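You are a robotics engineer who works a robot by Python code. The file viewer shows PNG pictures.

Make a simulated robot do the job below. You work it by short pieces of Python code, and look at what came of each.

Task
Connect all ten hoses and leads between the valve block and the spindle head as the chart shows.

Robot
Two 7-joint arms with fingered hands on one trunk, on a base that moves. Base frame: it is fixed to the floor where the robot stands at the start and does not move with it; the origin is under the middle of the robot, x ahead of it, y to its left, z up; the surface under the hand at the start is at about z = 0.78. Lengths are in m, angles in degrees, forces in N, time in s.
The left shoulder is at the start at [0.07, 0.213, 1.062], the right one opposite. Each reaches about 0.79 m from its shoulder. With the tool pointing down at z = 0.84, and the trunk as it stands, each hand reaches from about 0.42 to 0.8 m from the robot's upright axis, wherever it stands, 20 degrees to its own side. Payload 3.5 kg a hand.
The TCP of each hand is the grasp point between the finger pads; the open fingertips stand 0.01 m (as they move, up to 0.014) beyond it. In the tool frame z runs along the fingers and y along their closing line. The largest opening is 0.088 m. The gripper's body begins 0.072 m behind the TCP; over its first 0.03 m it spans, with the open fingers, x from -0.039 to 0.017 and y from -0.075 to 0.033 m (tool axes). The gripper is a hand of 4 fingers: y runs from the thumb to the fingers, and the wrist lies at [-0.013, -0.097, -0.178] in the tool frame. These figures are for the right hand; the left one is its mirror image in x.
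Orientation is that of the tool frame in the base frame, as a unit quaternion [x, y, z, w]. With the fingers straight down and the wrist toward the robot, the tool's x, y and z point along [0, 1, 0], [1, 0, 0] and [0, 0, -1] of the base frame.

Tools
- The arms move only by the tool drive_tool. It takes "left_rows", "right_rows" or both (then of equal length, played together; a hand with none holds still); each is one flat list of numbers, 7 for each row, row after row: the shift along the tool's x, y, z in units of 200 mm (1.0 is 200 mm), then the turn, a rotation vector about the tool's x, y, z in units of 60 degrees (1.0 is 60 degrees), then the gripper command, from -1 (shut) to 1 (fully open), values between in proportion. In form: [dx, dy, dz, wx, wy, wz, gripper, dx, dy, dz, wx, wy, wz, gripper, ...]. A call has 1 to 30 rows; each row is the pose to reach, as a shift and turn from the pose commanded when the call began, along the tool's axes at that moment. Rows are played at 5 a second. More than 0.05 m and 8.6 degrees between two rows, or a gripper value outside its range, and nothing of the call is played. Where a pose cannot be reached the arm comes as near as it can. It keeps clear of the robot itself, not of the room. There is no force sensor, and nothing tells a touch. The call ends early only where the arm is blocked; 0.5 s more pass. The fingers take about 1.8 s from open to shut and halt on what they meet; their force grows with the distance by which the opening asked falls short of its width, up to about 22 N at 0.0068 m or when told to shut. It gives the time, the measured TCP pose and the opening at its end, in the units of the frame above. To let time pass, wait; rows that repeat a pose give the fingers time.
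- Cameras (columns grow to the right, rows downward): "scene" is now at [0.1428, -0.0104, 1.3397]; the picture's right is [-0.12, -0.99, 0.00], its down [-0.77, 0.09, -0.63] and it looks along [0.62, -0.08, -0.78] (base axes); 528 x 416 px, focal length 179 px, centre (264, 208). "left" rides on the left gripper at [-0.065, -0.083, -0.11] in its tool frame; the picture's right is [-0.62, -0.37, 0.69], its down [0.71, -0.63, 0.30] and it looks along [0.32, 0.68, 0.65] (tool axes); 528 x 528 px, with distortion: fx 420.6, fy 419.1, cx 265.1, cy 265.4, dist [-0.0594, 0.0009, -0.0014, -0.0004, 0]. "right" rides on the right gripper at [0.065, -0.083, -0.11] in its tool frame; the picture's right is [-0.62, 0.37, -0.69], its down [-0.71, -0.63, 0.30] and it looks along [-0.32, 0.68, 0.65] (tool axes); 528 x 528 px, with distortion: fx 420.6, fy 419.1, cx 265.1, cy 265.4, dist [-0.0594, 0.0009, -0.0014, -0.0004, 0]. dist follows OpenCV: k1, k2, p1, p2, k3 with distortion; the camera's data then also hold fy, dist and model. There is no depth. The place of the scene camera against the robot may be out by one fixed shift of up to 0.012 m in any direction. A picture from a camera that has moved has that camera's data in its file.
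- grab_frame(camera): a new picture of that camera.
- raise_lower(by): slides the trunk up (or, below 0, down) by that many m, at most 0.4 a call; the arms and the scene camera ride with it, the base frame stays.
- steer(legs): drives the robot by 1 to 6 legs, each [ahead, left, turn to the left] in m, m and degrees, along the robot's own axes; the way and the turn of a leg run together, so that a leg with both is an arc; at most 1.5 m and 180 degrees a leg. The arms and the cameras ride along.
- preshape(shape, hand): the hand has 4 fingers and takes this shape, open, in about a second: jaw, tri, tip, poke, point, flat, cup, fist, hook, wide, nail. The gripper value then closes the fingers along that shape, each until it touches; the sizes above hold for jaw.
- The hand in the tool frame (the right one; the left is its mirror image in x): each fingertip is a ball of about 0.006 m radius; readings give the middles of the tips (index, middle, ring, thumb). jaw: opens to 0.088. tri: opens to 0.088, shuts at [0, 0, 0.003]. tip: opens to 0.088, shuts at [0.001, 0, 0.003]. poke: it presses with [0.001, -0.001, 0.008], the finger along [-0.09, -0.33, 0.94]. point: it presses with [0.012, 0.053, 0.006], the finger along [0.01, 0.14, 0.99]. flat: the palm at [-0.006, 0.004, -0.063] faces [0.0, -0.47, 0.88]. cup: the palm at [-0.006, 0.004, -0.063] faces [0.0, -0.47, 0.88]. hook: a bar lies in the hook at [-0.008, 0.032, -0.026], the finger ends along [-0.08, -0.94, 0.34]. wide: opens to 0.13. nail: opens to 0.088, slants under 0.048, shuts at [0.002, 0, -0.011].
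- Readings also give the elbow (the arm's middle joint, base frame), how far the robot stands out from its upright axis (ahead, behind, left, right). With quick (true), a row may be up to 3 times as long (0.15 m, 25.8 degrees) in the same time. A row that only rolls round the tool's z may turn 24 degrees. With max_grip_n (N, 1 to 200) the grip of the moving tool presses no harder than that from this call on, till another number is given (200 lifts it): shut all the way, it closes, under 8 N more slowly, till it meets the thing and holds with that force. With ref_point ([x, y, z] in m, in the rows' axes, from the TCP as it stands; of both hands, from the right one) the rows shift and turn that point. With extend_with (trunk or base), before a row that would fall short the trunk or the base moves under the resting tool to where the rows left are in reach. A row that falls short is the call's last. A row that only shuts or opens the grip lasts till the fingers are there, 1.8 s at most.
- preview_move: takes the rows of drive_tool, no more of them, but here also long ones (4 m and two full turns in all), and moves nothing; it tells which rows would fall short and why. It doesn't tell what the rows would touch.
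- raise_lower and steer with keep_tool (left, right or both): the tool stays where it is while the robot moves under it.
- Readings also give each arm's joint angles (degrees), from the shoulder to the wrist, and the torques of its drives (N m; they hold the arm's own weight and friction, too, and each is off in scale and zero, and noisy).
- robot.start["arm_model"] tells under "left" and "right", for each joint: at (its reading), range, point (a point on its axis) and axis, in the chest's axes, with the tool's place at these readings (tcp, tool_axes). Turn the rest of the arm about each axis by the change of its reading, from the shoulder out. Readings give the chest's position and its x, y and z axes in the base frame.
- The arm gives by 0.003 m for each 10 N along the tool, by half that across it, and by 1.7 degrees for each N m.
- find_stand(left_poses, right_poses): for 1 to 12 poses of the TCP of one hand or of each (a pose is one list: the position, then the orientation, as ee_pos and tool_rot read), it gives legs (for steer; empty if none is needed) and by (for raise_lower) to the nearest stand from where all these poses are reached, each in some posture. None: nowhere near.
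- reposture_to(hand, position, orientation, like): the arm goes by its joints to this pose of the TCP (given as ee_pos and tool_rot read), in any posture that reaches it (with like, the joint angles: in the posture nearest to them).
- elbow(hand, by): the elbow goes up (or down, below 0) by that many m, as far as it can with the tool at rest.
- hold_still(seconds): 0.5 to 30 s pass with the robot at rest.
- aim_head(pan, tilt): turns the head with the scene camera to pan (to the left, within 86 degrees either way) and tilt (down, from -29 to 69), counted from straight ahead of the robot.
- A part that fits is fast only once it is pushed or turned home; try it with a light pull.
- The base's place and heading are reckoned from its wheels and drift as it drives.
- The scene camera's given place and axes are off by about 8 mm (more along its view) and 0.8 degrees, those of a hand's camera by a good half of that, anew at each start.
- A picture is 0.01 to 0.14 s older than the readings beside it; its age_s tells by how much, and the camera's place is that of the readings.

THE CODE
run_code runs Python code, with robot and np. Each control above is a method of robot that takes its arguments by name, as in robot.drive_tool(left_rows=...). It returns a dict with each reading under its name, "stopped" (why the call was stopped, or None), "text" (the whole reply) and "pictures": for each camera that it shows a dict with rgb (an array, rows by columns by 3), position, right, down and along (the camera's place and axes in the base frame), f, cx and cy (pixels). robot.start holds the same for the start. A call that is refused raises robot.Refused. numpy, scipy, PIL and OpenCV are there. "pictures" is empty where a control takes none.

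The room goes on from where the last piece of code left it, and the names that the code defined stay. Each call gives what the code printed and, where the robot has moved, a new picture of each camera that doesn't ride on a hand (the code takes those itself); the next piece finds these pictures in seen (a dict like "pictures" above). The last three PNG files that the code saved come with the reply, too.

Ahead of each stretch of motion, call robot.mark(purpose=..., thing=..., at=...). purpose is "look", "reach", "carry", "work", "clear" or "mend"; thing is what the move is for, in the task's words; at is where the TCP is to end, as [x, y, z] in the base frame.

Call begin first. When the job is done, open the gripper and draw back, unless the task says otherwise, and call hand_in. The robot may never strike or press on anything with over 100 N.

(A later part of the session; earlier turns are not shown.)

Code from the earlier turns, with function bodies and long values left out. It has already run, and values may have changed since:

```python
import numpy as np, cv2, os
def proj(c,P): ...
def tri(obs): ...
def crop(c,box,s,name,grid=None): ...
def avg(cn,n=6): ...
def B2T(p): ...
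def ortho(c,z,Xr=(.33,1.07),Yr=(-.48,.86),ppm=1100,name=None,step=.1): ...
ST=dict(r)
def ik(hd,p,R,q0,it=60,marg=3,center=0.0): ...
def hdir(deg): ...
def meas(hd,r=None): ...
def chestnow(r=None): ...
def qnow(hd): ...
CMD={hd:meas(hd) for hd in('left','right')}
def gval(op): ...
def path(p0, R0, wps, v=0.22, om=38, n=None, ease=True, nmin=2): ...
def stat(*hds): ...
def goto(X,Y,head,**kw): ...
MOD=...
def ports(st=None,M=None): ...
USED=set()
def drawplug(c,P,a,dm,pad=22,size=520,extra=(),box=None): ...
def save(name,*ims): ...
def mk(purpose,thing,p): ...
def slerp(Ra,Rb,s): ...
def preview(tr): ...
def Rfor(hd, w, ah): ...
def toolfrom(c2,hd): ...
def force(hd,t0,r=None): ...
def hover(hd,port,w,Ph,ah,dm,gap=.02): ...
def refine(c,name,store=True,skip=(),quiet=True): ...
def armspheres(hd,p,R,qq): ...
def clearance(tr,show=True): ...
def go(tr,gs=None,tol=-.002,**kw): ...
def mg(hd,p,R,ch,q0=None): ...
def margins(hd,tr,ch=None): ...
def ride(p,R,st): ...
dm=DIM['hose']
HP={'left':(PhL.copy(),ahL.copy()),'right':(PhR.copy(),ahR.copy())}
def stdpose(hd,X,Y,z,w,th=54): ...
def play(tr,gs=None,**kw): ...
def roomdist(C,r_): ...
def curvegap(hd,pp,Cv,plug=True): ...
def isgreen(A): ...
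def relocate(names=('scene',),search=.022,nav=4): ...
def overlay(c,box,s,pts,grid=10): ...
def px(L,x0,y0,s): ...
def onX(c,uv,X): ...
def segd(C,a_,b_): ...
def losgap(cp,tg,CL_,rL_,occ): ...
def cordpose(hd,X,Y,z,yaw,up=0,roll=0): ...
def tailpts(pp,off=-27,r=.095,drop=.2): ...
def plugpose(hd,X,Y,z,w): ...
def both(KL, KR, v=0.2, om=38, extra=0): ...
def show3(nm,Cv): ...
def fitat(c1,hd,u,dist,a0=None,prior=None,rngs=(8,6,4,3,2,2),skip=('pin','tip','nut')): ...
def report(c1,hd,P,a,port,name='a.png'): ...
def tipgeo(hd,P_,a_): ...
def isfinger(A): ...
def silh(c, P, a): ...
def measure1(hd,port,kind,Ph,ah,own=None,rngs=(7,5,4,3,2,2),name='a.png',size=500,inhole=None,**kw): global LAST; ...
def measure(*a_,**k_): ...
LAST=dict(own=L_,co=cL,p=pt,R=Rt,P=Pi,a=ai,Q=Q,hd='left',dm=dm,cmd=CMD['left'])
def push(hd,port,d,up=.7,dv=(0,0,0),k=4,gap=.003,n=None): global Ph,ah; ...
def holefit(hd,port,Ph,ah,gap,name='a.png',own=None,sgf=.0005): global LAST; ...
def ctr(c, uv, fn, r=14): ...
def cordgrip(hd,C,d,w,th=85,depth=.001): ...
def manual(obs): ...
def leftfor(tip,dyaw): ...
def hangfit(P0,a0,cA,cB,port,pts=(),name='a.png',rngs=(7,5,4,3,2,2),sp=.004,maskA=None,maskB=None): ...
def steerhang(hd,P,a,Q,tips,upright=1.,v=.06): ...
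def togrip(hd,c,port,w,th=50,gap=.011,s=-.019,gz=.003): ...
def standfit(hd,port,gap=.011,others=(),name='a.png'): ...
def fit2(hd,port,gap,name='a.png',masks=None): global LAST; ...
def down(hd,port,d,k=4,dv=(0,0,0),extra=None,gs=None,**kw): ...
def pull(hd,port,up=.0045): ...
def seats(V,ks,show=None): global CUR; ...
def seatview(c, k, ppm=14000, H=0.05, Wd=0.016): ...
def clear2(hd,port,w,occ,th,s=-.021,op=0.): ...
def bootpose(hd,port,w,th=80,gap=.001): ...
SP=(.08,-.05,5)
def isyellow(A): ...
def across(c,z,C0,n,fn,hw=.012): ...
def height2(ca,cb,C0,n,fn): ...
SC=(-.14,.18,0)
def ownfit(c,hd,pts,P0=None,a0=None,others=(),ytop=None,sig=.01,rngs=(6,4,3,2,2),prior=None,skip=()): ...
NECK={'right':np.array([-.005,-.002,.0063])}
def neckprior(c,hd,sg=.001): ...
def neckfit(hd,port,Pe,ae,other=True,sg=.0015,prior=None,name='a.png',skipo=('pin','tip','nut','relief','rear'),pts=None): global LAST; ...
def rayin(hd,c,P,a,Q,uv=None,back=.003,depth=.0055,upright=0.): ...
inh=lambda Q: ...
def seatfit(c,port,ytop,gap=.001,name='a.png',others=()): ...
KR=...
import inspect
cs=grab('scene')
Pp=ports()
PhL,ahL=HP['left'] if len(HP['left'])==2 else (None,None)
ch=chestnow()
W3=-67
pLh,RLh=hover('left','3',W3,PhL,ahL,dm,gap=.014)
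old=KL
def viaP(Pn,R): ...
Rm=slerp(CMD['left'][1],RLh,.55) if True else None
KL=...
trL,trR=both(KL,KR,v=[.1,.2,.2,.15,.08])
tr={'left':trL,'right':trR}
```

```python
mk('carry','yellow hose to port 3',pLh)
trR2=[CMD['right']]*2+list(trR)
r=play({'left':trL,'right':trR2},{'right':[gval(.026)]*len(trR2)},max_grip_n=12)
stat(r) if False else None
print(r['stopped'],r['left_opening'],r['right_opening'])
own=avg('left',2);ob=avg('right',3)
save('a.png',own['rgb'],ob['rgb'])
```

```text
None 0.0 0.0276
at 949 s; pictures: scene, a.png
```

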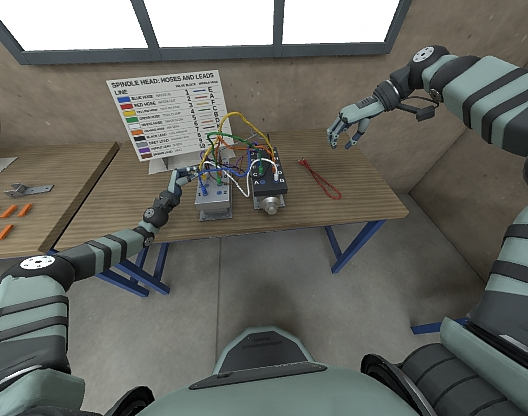

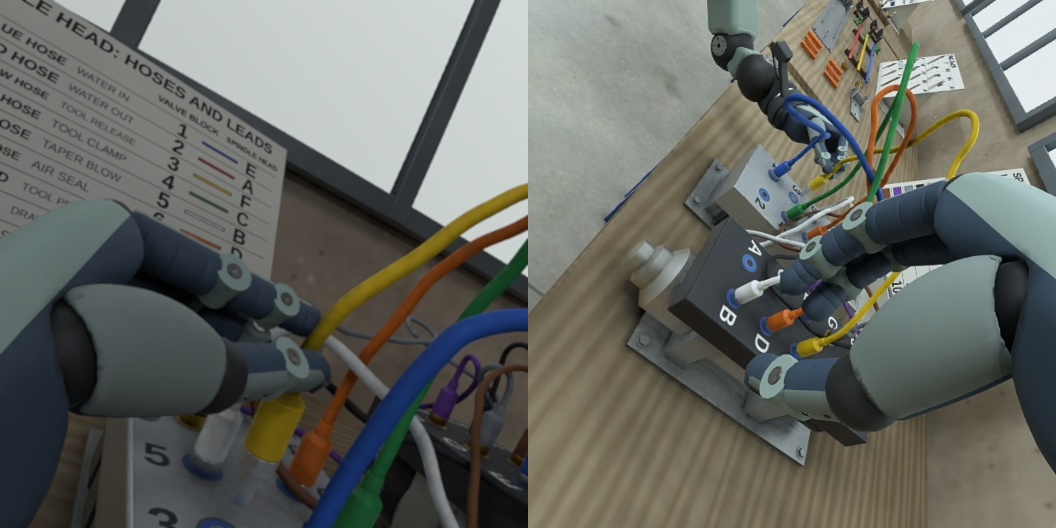

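```python
c=refine(own,'left',False);cb=refine(ob,'right',False);Q=ports()['3']
pt,Rt=toolfrom(c,'left');Pe=pt+Rt@PhL;ae=Rt@ahL
print(proj(c,Q),proj(cb,Q))
A1=crop(c,(170,340,370,528),3.5,None,grid=20);u=proj(cb,Q)
A2=crop(cb,(u[0]-45,u[1]-55,u[0]+55,u[1]+40),7,None,grid=20)
save('a.png',A1,A2)
save('b.png',drawplug(c,Pe,ae,dm,40,560,extra=[Q]),drawplug(cb,Pe,ae,dm,14,560,extra=[Q]))
```

```text
left no rings r:2,3,A 0.5mm/0.1px [223.4257 539.7151] [264.8668 197.3818]
at 949 s; pictures: a.png, b.png
```

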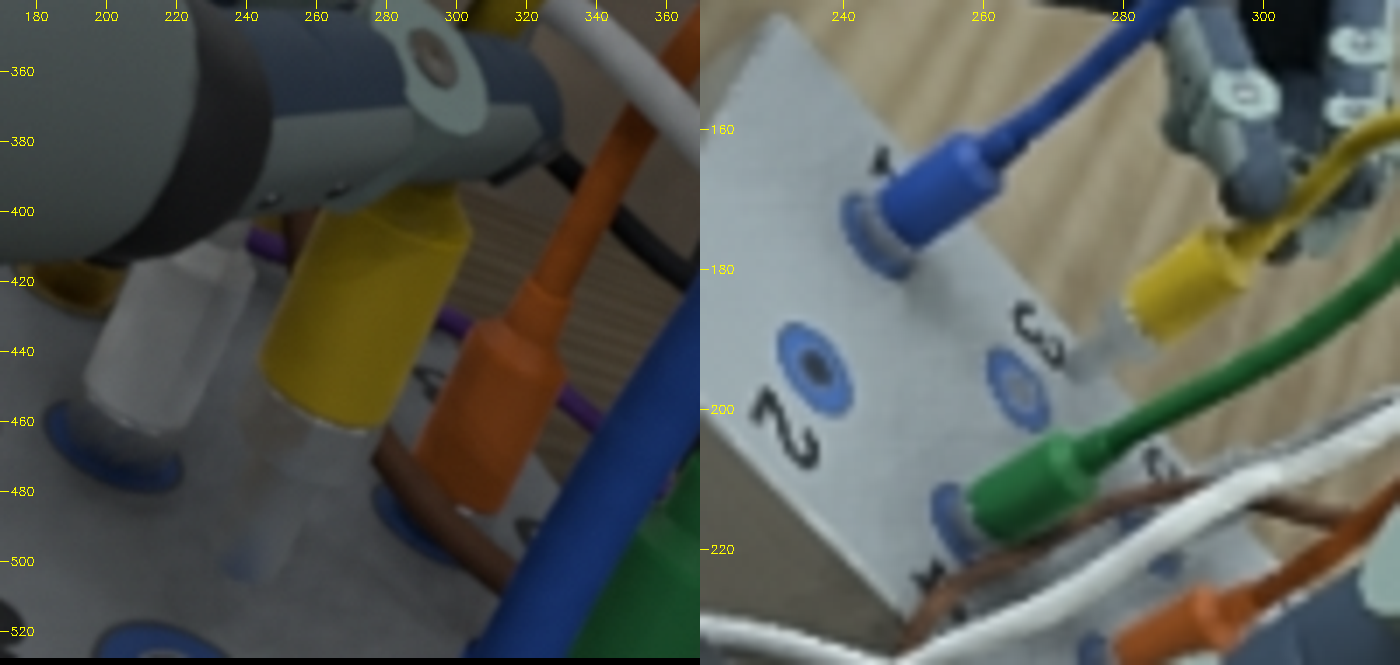

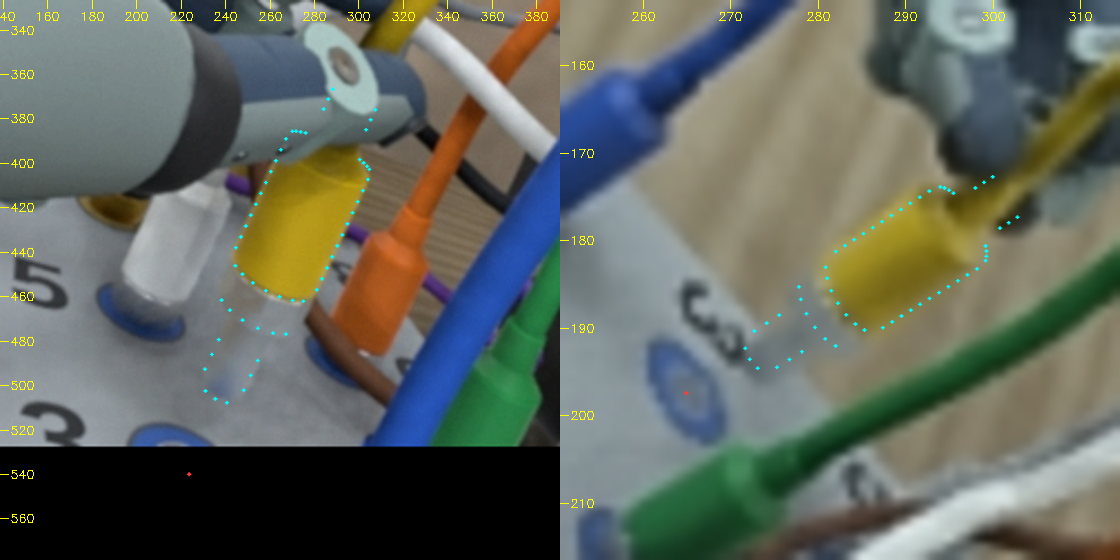

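```python
P,a=neckfit('left','3',Pe,ae,other=True,name='b.png')
c=LAST['co']
def ringov(c,box,s,ks,rr=.0092):
    A=crop(c,box,s,None,grid=20);A=np.clip(A.astype(float)*1.8,0,255).astype(np.uint8);Pp=ports()
    for k in ks:
        for t in np.linspace(0,2*np.pi,48,endpoint=False):
            u=proj(c,Pp[k]+rr*np.array([np.cos(t),np.sin(t),0]));cv2.circle(A,(int((u[0]-box[0]+.5)*s),int((u[1]-box[1]+.5)*s)),1,(255,0,0),-1)
    return A
save('a.png',ringov(c,(160,400,340,545),6,['3','5','6','7']))
```

```text
left no rings r:2,A 0.4mm/0.0px in hand [ 36.8 -19.6   9. ] theta 88.3 ay -0.418 neck [ 2.7 -3.9  7.9] [31, 29]
gap 29.7 tip-Q [ 2.  -0.2 14.3] tilt [ 1.1 -2. ] give [1.7 0.8 0. ]
at 949 s; pictures: b.png, a.png
```

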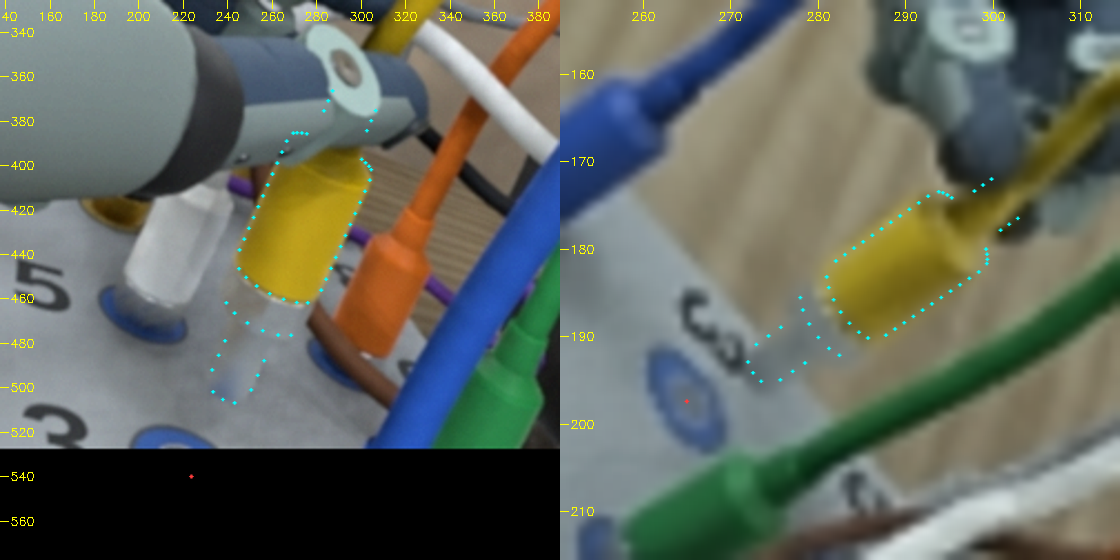

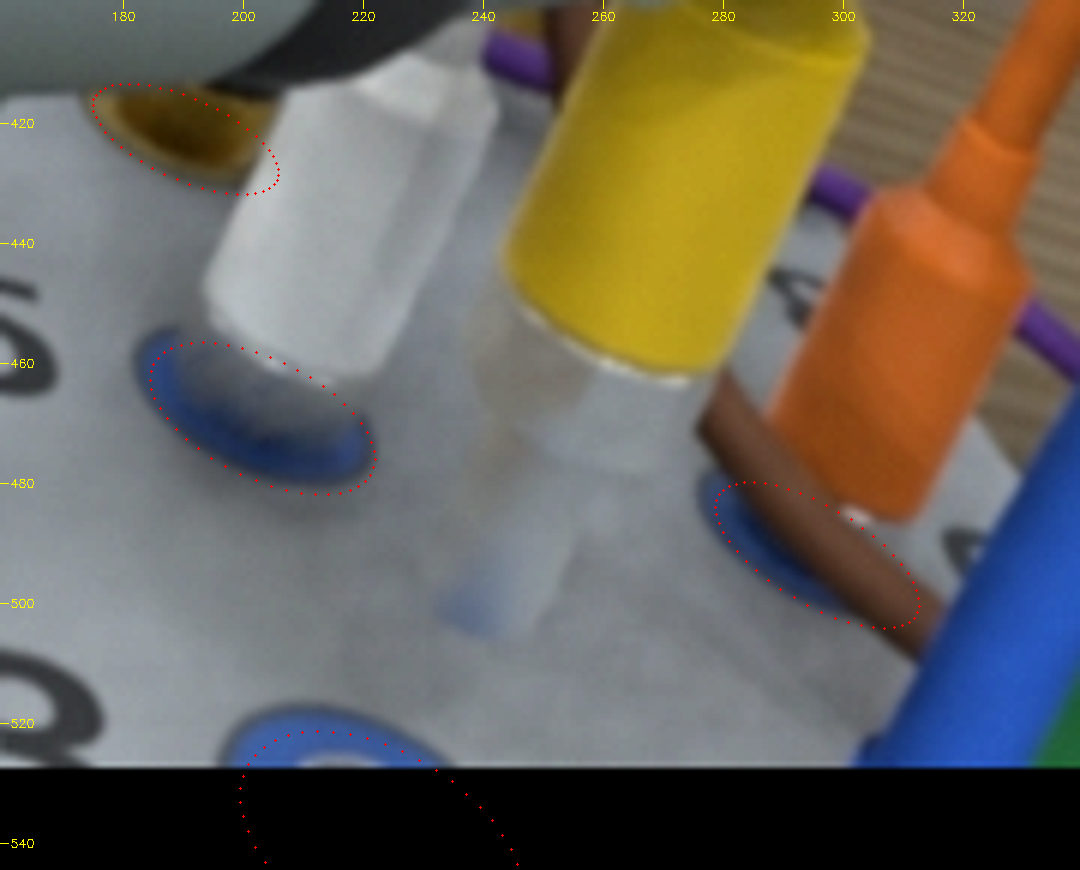

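```python
tr,Pe,ae=steerhang('left',P,a,Q,[(.0005,0,.0045)])
mk('carry','yellow hose to port 3',tr[-1][0])
r=play({'left':tr})
t0=np.array(ST['left_joint torques'])
P,a=neckfit('left','3',Pe,ae,other=True,name='b.png')
c=LAST['co']
save('a.png',ringov(c,(160,400,340,545),6,['3','5','6'],rr=.0098))
```

```text
left no rings r:A 0.4mm/0.0px in hand [ 36.4 -19.9   8.6] theta 88.7 ay -0.419 neck [ 2.4 -4.2  7.8] [32, 29]
gap 18.6 tip-Q [ 0.  -0.2  3.1] tilt [0.1 0.5] give [ 1.5  0.3 -1.6]
at 950 s; pictures: scene, b.png, a.png
```

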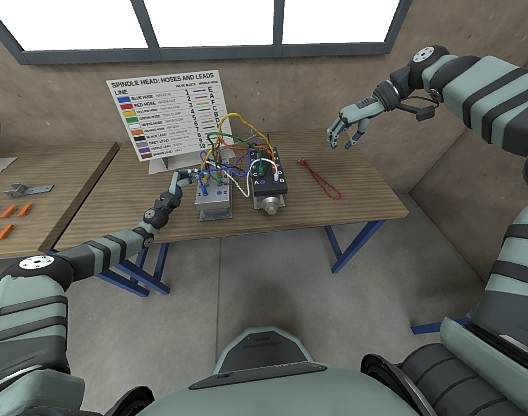

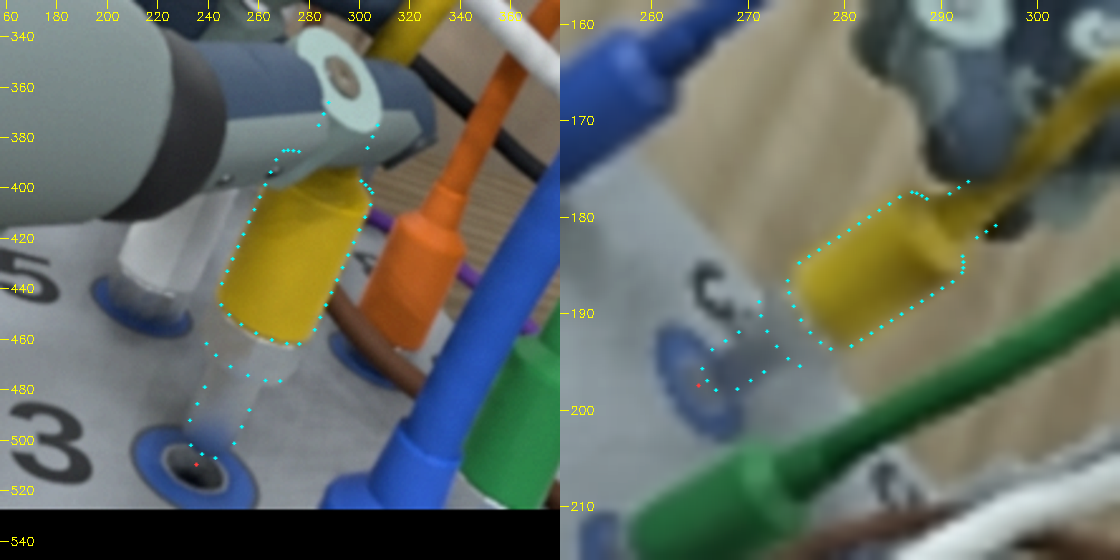

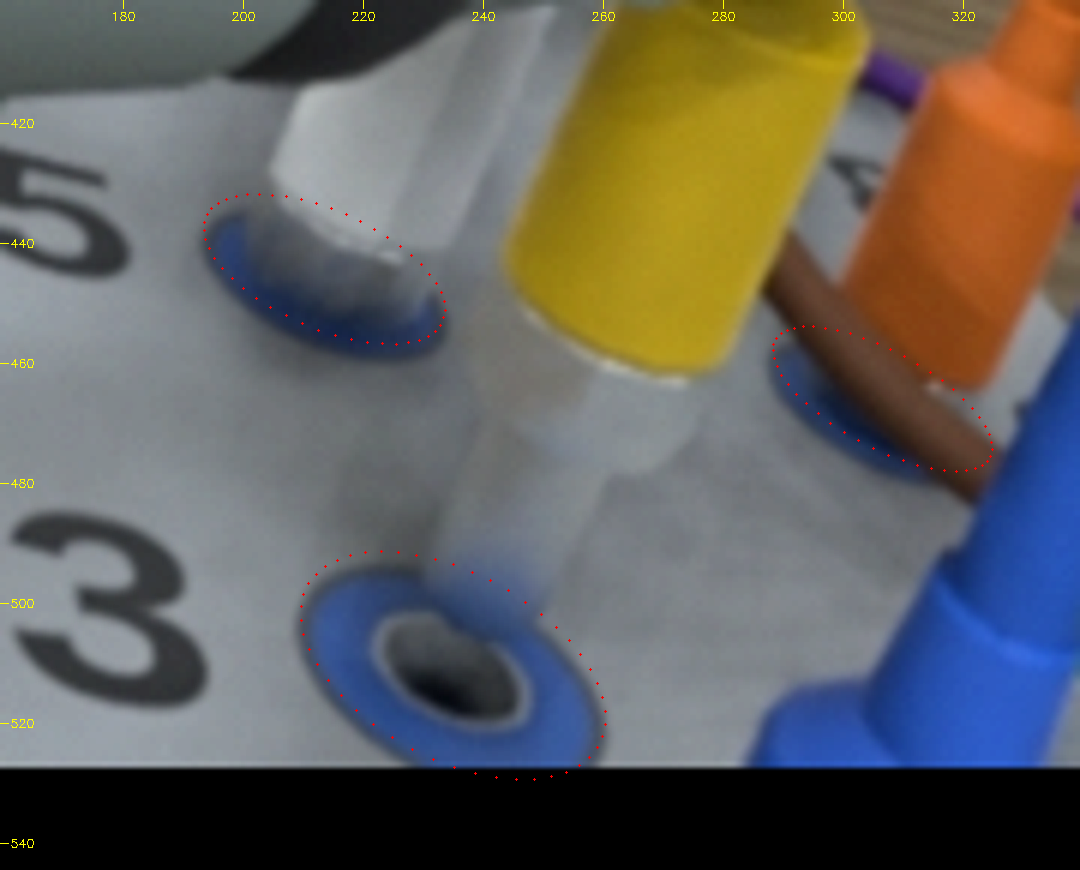

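```python
down('left','3',.009,k=4)
P,a=neckfit('left','3',P-[0,0,.008],a,other=True,prior=inh(Q),name='b.png')
```

```text
F [ 1.2 -1.3  3.2] 0.0
l:3 0.4mm/0.0px r:2,3,A 0.7mm/0.3px in hand [ 37.2 -19.2   8.9] theta 90.5 ay -0.42 neck [ 3.2 -3.5  9.2] [36, 29]
gap 11.9 tip-Q [-0.9  0.3 -3.6] tilt [-0.5  1.8] give [-0.3  0.4  1.1]
at 951 s; pictures: scene, b.png
```

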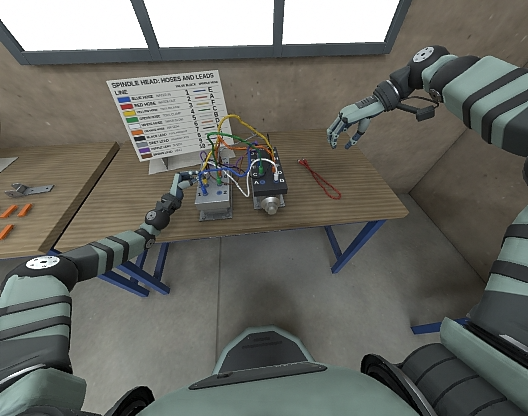

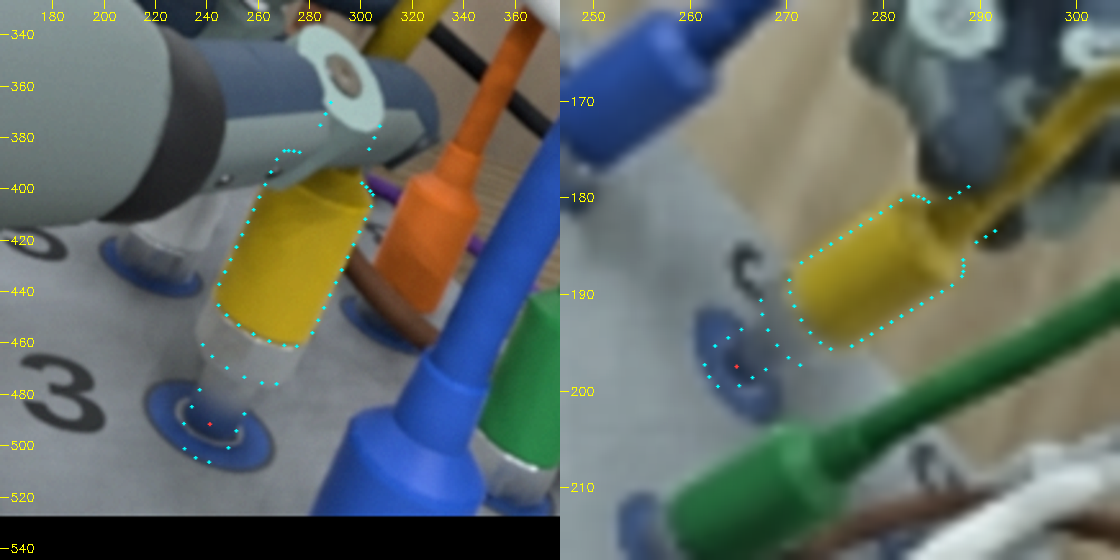

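```python
down('left','3',.012,k=4,max_grip_n=18)
P,a=neckfit('left','3',P-[0,0,.006],a,other=True,prior=inh(Q),name='b.png',sg=.003)
```

```text
F [ 0.3 -0.6  9. ] 0.0
l:3 0.5mm/0.0px r:A 0.5mm/0.0px in hand [ 34.  -18.3   9.1] theta 89.4 ay -0.39 neck [-0.6 -3.6  8.7] [30, 29]
gap 6.5 tip-Q [ 0.   0.3 -9. ] tilt [2.  1.3] give [0.1 1.1 4.4]
at 952 s; pictures: scene, b.png
```

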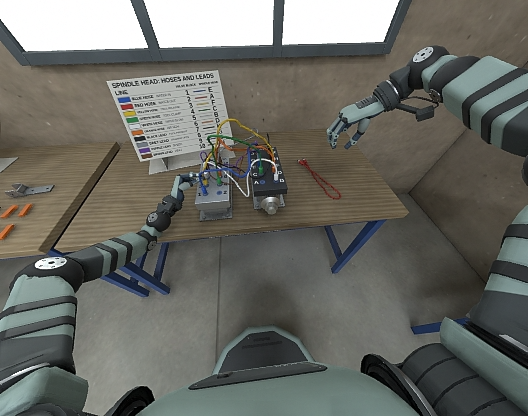

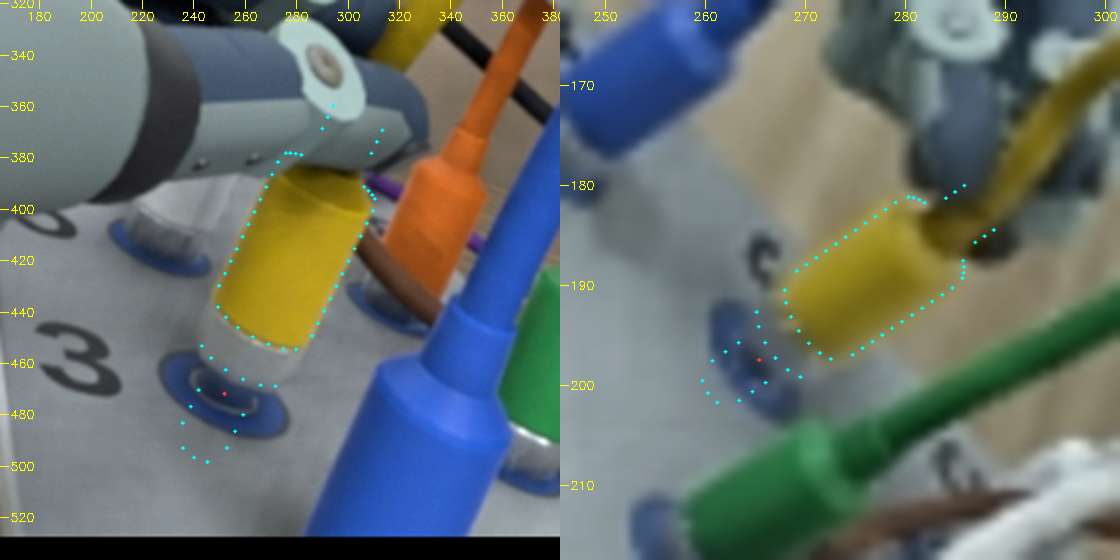

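```python
down('left','3',.011,k=4)
P,a=neckfit('left','3',P-[0,0,.005],a,other=True,prior=inh(Q),name='b.png',sg=.004)
print(clearance({'left':[CMD['left']]}))
```

```text
F [ 1.1 -0.4 14.2] 0.0
l:3 1.3mm/0.0px r:A 0.5mm/0.0px in hand [ 33.6 -17.4  10.1] theta 89.4 ay -0.407 neck [-0.6 -2.1  9.8] [27, 29]
gap 1.2 tip-Q [ -0.1   0.2 -14.3] tilt [1.3 0.8] give [-1.1  2.   9.4]
rows 1 near: {'l-valve': (7, 0), 'l-table': (12, 0), 'l-plugs': (4, 0)}
{'l-valve': (np.float64(0.007326930412302573), 0), 'l-spindle': (np.float64(0.17161605119943357), 0), 'l-table': (np.float64(0.012045570355390223), 0), 'l-chart': (np.float64(0.19860778422857292), 0), 'l-plugs': (np.float64(0.004024180245944975), 0), 'l-nose': (np.float64(0.20814908004177854), 0), 'arms': (np.float64(0.43213792482795144), 0)}
at 953 s; pictures: scene, b.png
```

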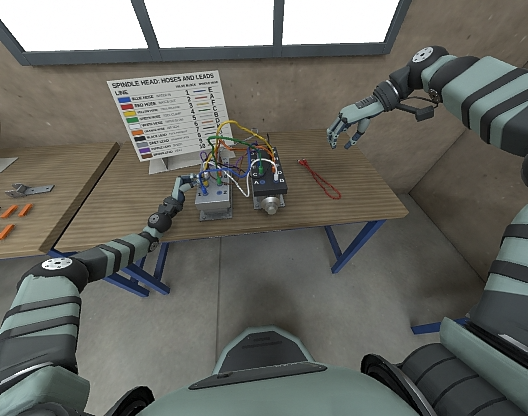

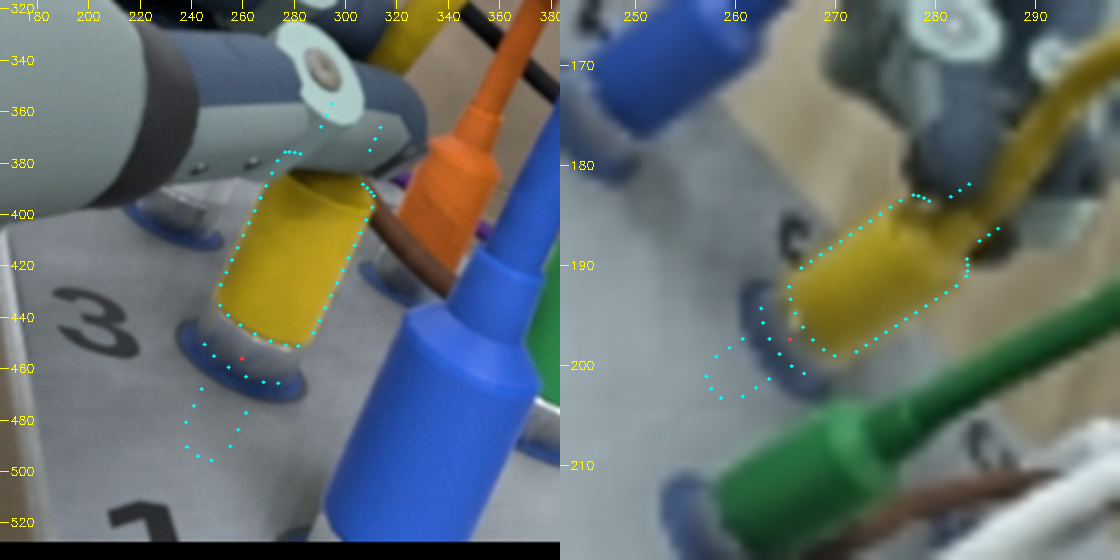

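```python
down('left','3',.003,k=2)
P1,a1=neckfit('left','3',P,a,other=True,prior=inh(Q),name='a.png',sg=.004)
pull('left','3',up=.003)
P,a=neckfit('left','3',P1,a1,other=True,prior=inh(Q),name='b.png',sg=.004)
```

```text
F [-0.   0.9 18.7] 0.0
left no rings r:2,A 0.4mm/0.1px in hand [ 32.5 -17.9   9.4] theta 89.6 ay -0.429 neck [-1.4 -1.8  9.2] [27, 29]
gap 1.8 tip-Q [ -0.3  -0.1 -13.7] tilt [0.1 0.1] give [ 0.1  1.8 12.2]
pull F [ 2.3 -0.   2.2] 0.0
left no rings r:2,A 0.8mm/0.1px in hand [ 33.8 -19.2   9.7] theta 87.7 ay -0.423 neck [-0.1 -3.3  8.4] [29, 29]
gap 1.4 tip-Q [ -0.1   0.6 -14.1] tilt [ 0.1 -0.7] give [ 1.5  2.  -1.1]
at 955 s; pictures: scene, a.png, b.png
```

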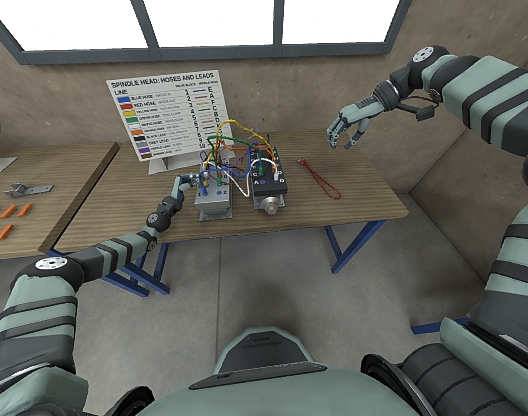

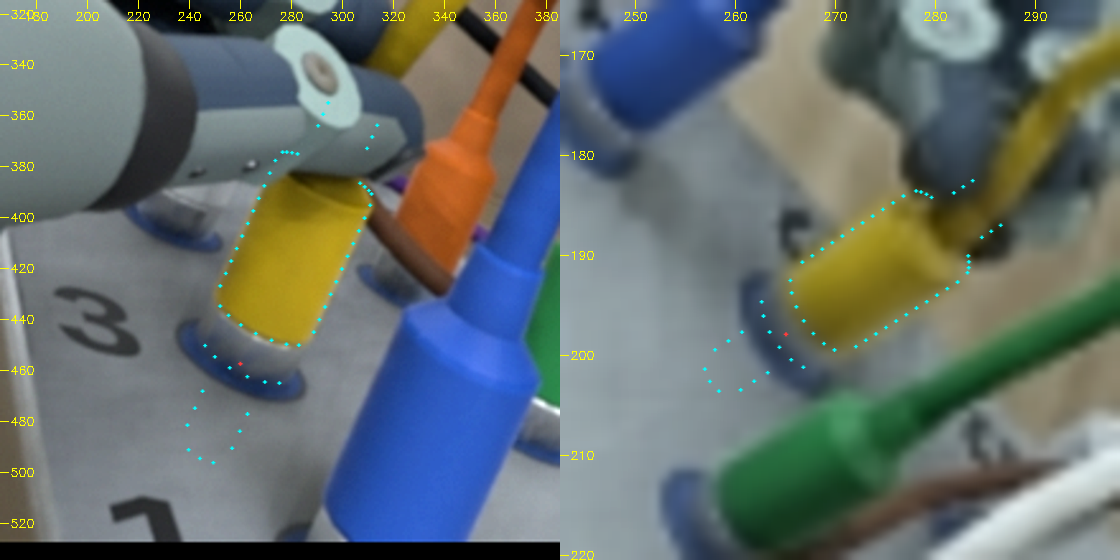

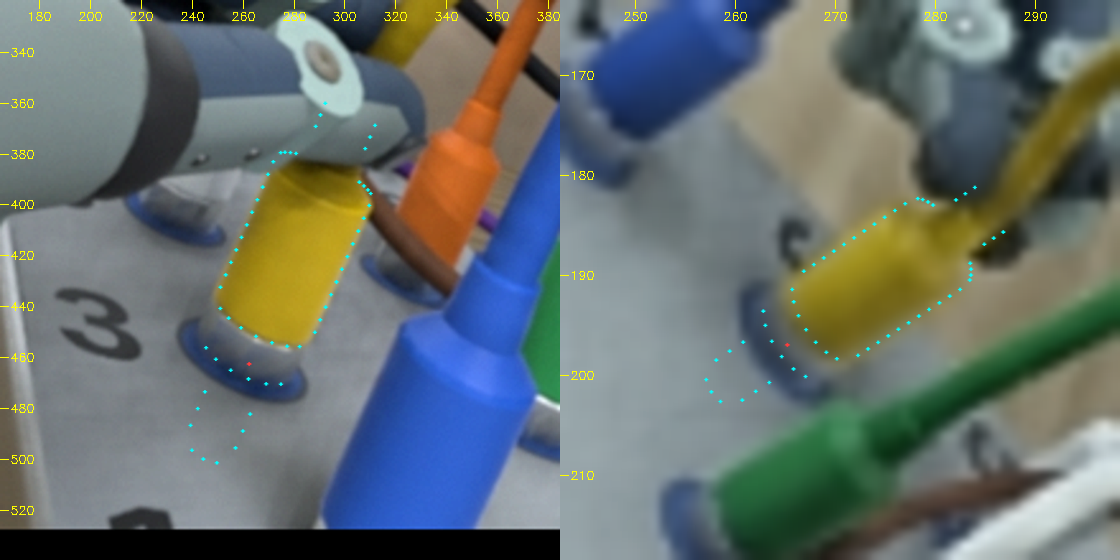

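```python
p0,R0_=CMD['left'];tr=path(p0,R0_,[(p0+[0,0,.003],R0_)],n=2)
mk('work','yellow hose in port 3, light pull',tr[-1][0]);r=play({'left':tr});print(force('left',t0))
P,a=neckfit('left','3',P,a,other=True,prior=inh(Q),name='b.png',sg=.004)
c=LAST['co'];cb=refine(avg('right',4),'right',False)
save('a.png',*[seatview(c,k) for k in ('3','5','6')])
save('c.png',*[seatview(cb,k) for k in ('1','3','4','B','D','F')])
```

```text
[-0.2 -0.6 -0.6]
left no rings r:2,A 0.7mm/0.1px in hand [ 35.3 -20.   10.2] theta 86.6 ay -0.378 neck [ 0.7 -5.8  8.2] [31, 29]
gap 0.6 tip-Q [  0.5   0.3 -14.9] tilt [ 3.  -0.1] give [ 1.3  1.8 -3.1]
r:2,A 0.7mm/0.1px
at 957 s; pictures: scene, b.png, a.png
```

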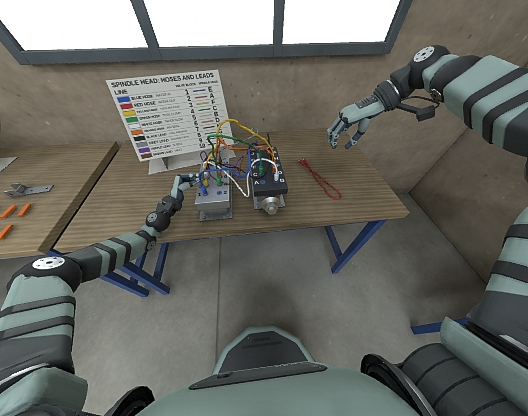

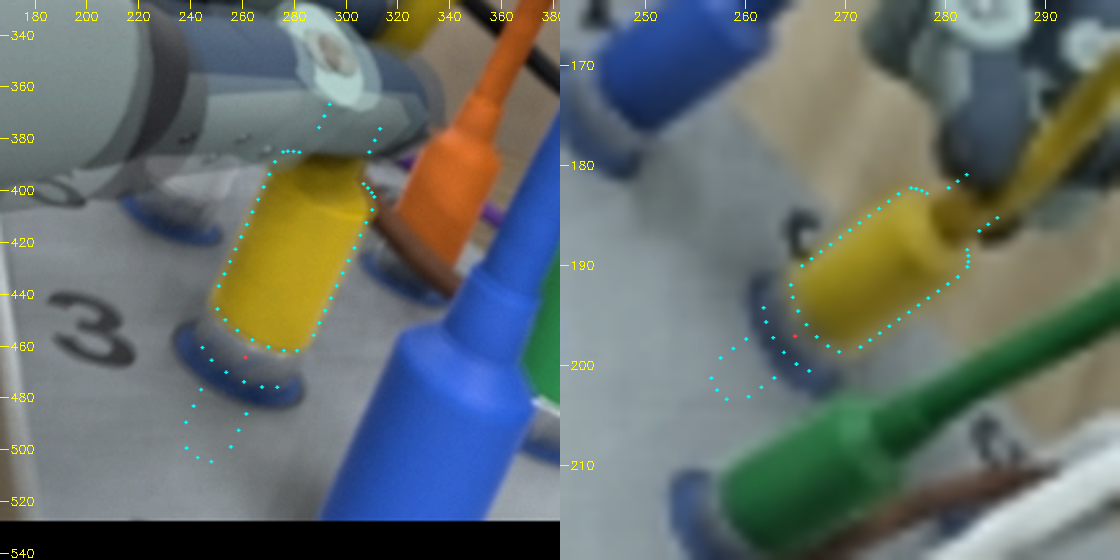

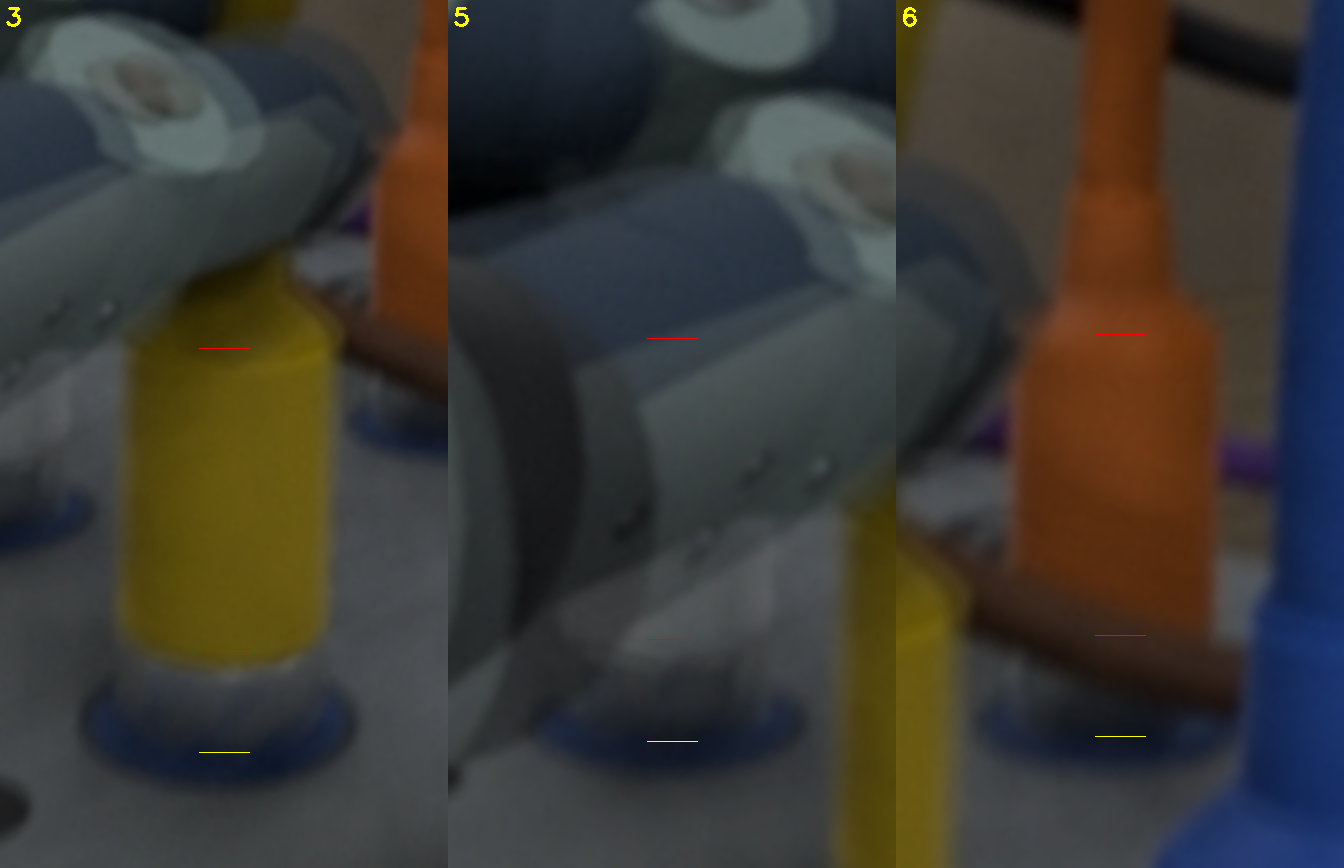

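```python
USED.add('3') if isinstance(USED,set) else USED.append('3')
cs=refine(avg('scene',8),'scene',False);cl=refine(avg('left',3),'left',False)
print(ST['left_opening'],force('left',t0))
save('a.png',crop(cs,(280,140,360,215),9,None,grid=10),cl['rgb'])
save('c.png',*[seatview(cb,k,ppm=7000) for k in ('1','3','4','B','D','F')])
```

```text
s:A 0.3mm/0.0px left no rings 0.0 [-0.2 -0.6 -0.6]
at 957 s; pictures: a.png, c.png
```

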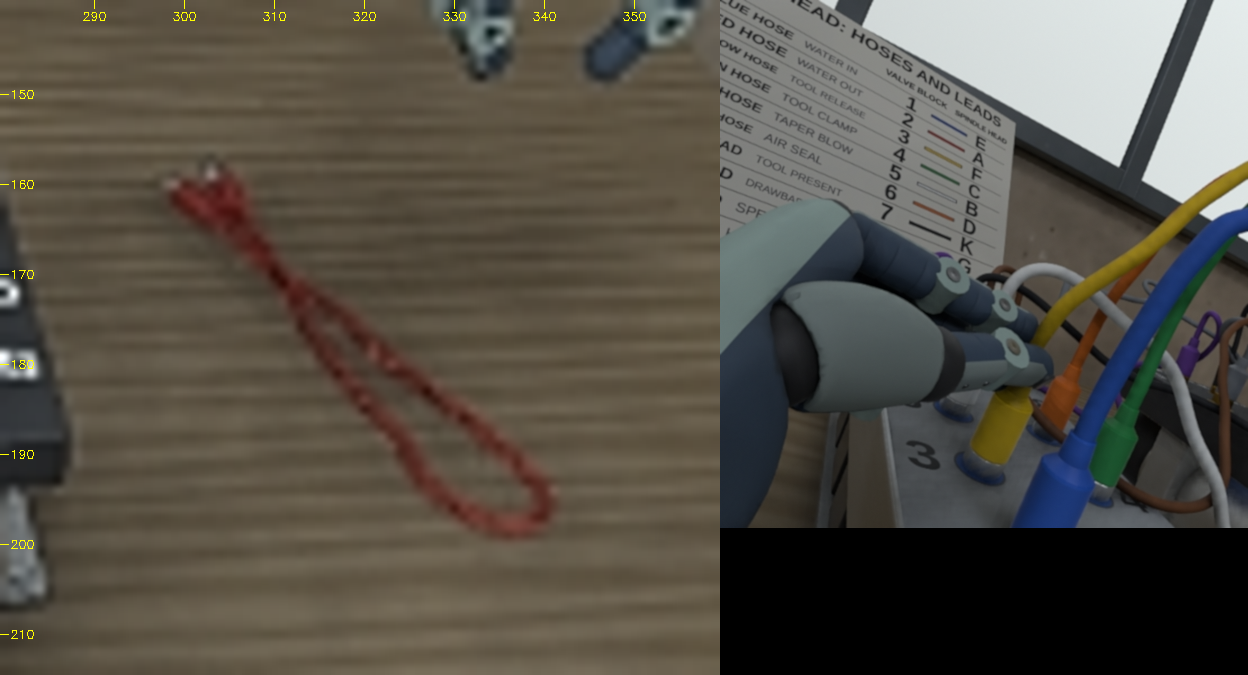

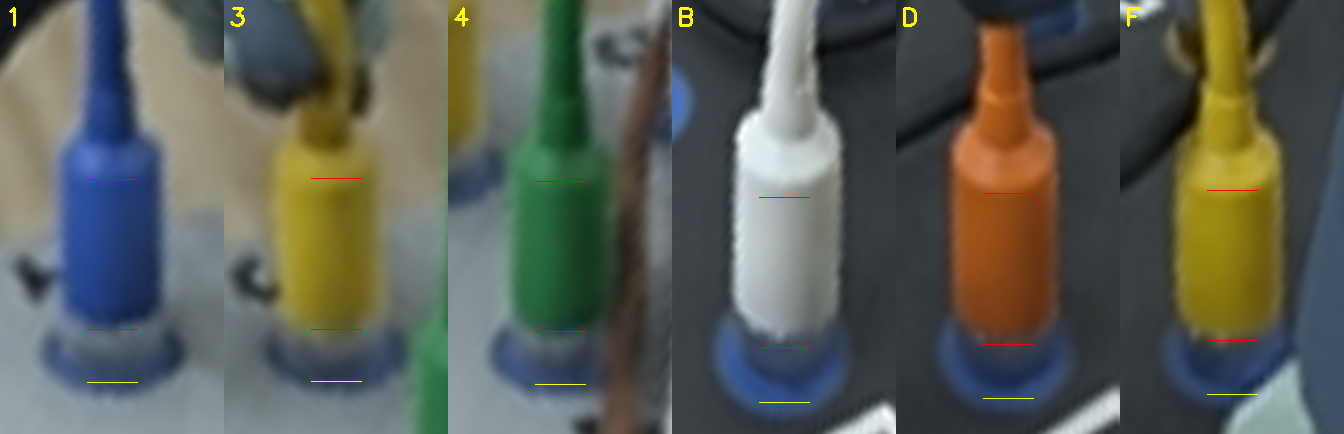

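```python
cb=refine(avg('right',10),'right',False)
seats([cb],['1','3','4','B','D','F'],show='c.png')
A1=ortho(cs,MOD['zt']+.004,(.38,.82),(-.32,.06),1600,step=.05)
save('a.png',A1,crop(cb,(0,0,528,528),1.33,None))
```

```text
r:2,A 0.7mm/0.1px 1 gap 0.4 tilt [ 0.3 -1.3] [49]
3 gap -0.2 tilt [ 0.7 -1.5] [49]
4 gap -0.3 tilt [-0.5 -1.2] [49]
B gap 2.6 tilt [-1.3  0.3] [49]
D gap 2.0 tilt [0.5 0.1] [48]
F gap 0.8 tilt [ 0.2 -2.1] [47]
at 957 s; pictures: c.png, a.png
```

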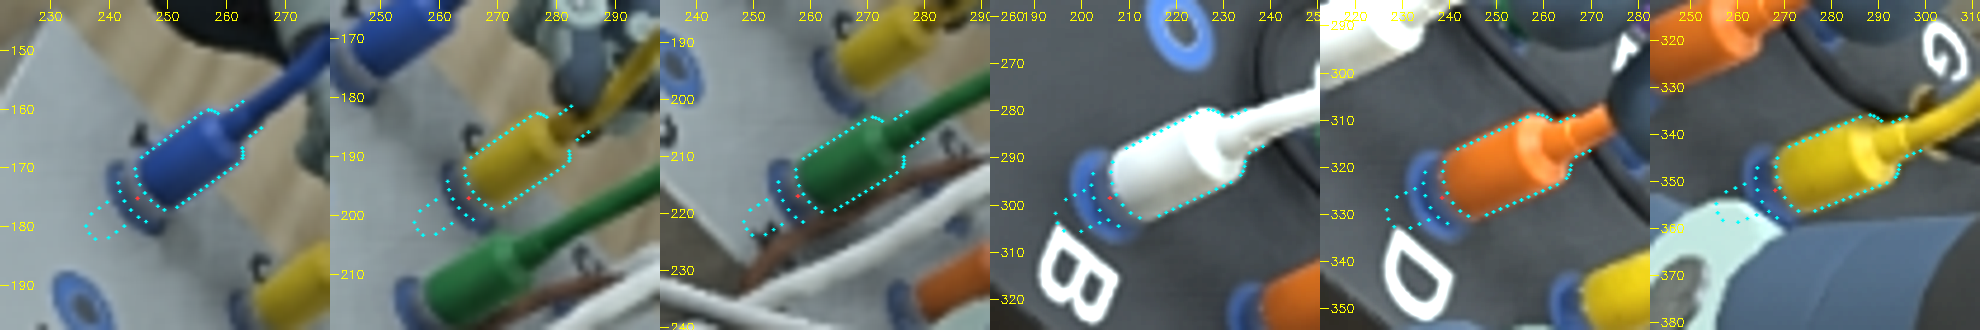

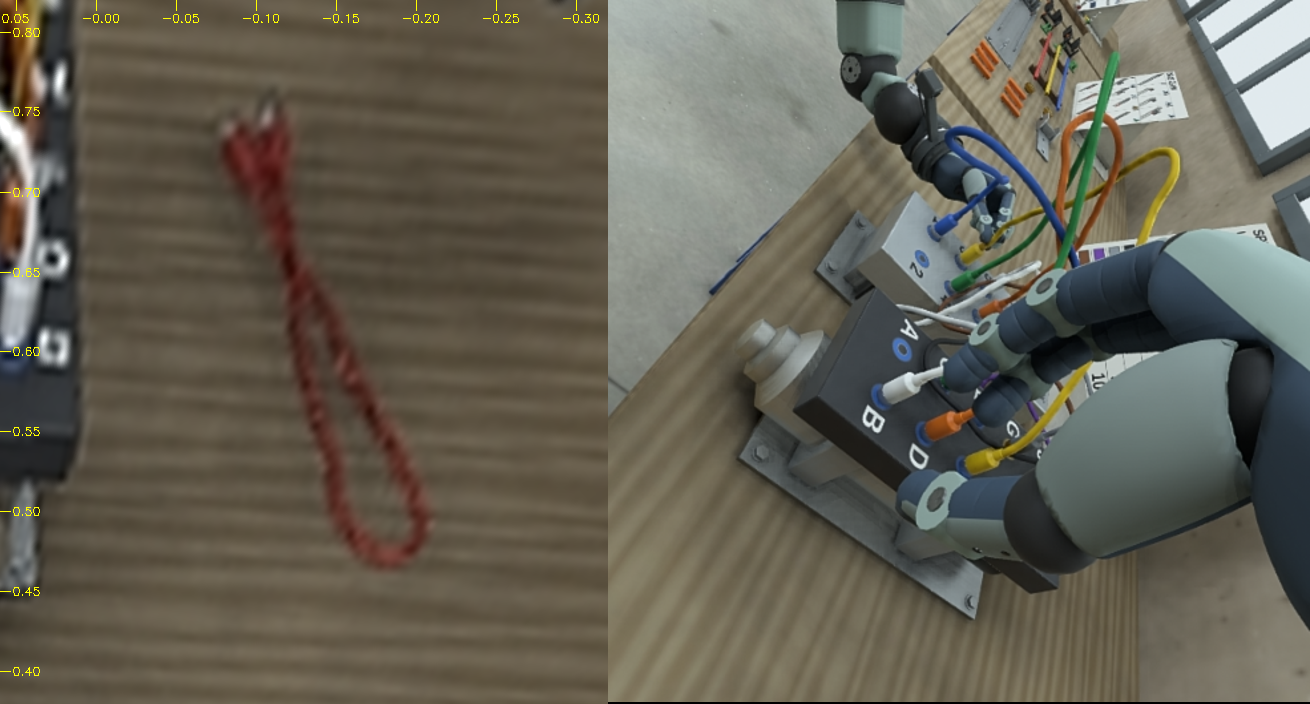

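```python
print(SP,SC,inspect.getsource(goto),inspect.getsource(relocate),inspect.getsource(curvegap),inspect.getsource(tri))
print(B2T(tri([cs,cb],[(231,121),(422,113)])[0]) if False else '')
p0,R0_=CMD['left'];ch=chestnow()
pw,Rw=stdpose('left',.28,.645,1.10,-25,th=80)
tr=path(p0,R0_,[(p0+hdir(W3+180)*.05+[0,0,.012],R0_),(p0+hdir(W3+180)*.13+[0,0,.09],slerp(R0_,Rw,.25)),(pw,Rw)],v=.22)
clearance({'left':tr});print(preview({'left':tr}),margins('left',tr))
print(B2T(ride(pw,Rw,SP)[0]),B2T(ride(*CMD['right'],SP)[0]))
print(B2T(meas('left')[0]),B2T(np.array(ST['left_elbow'])) if 'left_elbow' in ST else list(ST))
```

```text
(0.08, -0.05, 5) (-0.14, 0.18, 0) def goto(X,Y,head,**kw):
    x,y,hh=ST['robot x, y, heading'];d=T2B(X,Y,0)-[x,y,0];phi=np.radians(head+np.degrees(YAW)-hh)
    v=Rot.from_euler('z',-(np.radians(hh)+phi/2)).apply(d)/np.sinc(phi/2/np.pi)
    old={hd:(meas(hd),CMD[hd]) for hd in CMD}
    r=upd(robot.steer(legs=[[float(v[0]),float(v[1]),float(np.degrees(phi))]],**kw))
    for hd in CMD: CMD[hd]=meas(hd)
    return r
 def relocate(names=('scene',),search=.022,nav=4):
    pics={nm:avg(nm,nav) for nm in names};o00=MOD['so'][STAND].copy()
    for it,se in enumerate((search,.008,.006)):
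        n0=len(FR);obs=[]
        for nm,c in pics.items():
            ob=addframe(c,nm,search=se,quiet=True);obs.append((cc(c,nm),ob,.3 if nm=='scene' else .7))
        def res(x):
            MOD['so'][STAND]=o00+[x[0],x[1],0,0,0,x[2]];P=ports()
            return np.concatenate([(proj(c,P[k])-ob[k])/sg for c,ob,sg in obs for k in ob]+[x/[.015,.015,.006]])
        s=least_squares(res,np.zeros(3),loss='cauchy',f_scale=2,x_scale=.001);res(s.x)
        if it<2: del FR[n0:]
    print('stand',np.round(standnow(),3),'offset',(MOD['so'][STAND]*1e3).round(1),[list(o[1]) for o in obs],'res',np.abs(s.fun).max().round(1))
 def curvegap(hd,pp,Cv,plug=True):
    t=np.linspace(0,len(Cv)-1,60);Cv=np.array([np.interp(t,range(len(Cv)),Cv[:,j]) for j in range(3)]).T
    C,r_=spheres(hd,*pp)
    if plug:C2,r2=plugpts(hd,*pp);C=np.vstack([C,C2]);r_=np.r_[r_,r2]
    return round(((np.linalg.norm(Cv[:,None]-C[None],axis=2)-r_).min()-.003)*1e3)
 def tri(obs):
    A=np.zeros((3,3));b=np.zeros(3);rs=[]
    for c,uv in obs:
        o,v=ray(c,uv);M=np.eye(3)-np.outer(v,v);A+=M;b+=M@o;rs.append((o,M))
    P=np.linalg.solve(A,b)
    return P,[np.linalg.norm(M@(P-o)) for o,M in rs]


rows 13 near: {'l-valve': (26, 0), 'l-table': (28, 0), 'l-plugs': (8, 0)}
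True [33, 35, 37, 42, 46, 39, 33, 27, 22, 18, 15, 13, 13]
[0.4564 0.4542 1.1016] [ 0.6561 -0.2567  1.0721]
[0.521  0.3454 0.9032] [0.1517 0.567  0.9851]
at 957 s; pictures: scene
```

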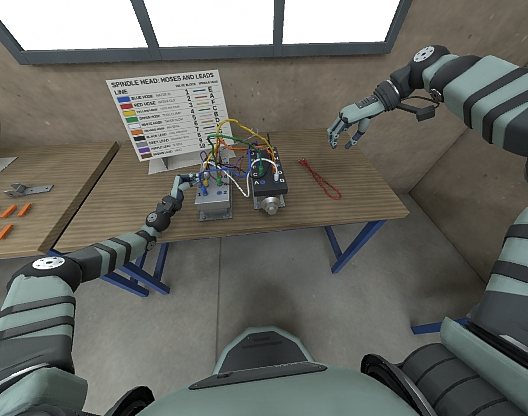

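```python
pw,Rw=stdpose('left',.30,.64,1.10,-15,th=80)
tr=[CMD['left']]*2+path(p0,R0_,[(p0+hdir(W3+180)*.05+[0,0,.012],R0_),(p0+hdir(W3+180)*.13+[0,0,.09],slerp(R0_,Rw,.25)),(pw,Rw)],v=.22)
print(margins('left',tr))
mk('clear','yellow hose in port 3',pw)
r=go({'left':tr},{'left':[gval(.026)]*len(tr)})
print(r['stopped'],r['left_opening'])
cs=refine(avg('scene',4),'scene',False);cb=refine(avg('right',4),'right',False);cl=refine(avg('left',2),'left',False)
save('a.png',crop(cs,(170,100,360,230),4,None),cl['rgb'],cb['rgb'])
```

```text
[33, 35, 36, 36, 38, 42, 42, 34, 27, 21, 16, 12, 10, 9]
rows 14 near: {'l-valve': (21, 0), 'l-table': (27, 0), 'l-plugs': (3, 0)}
None 0.0267
scene no rings r:A 0.9mm/0.0px left no rings
at 961 s; pictures: scene, a.png
```

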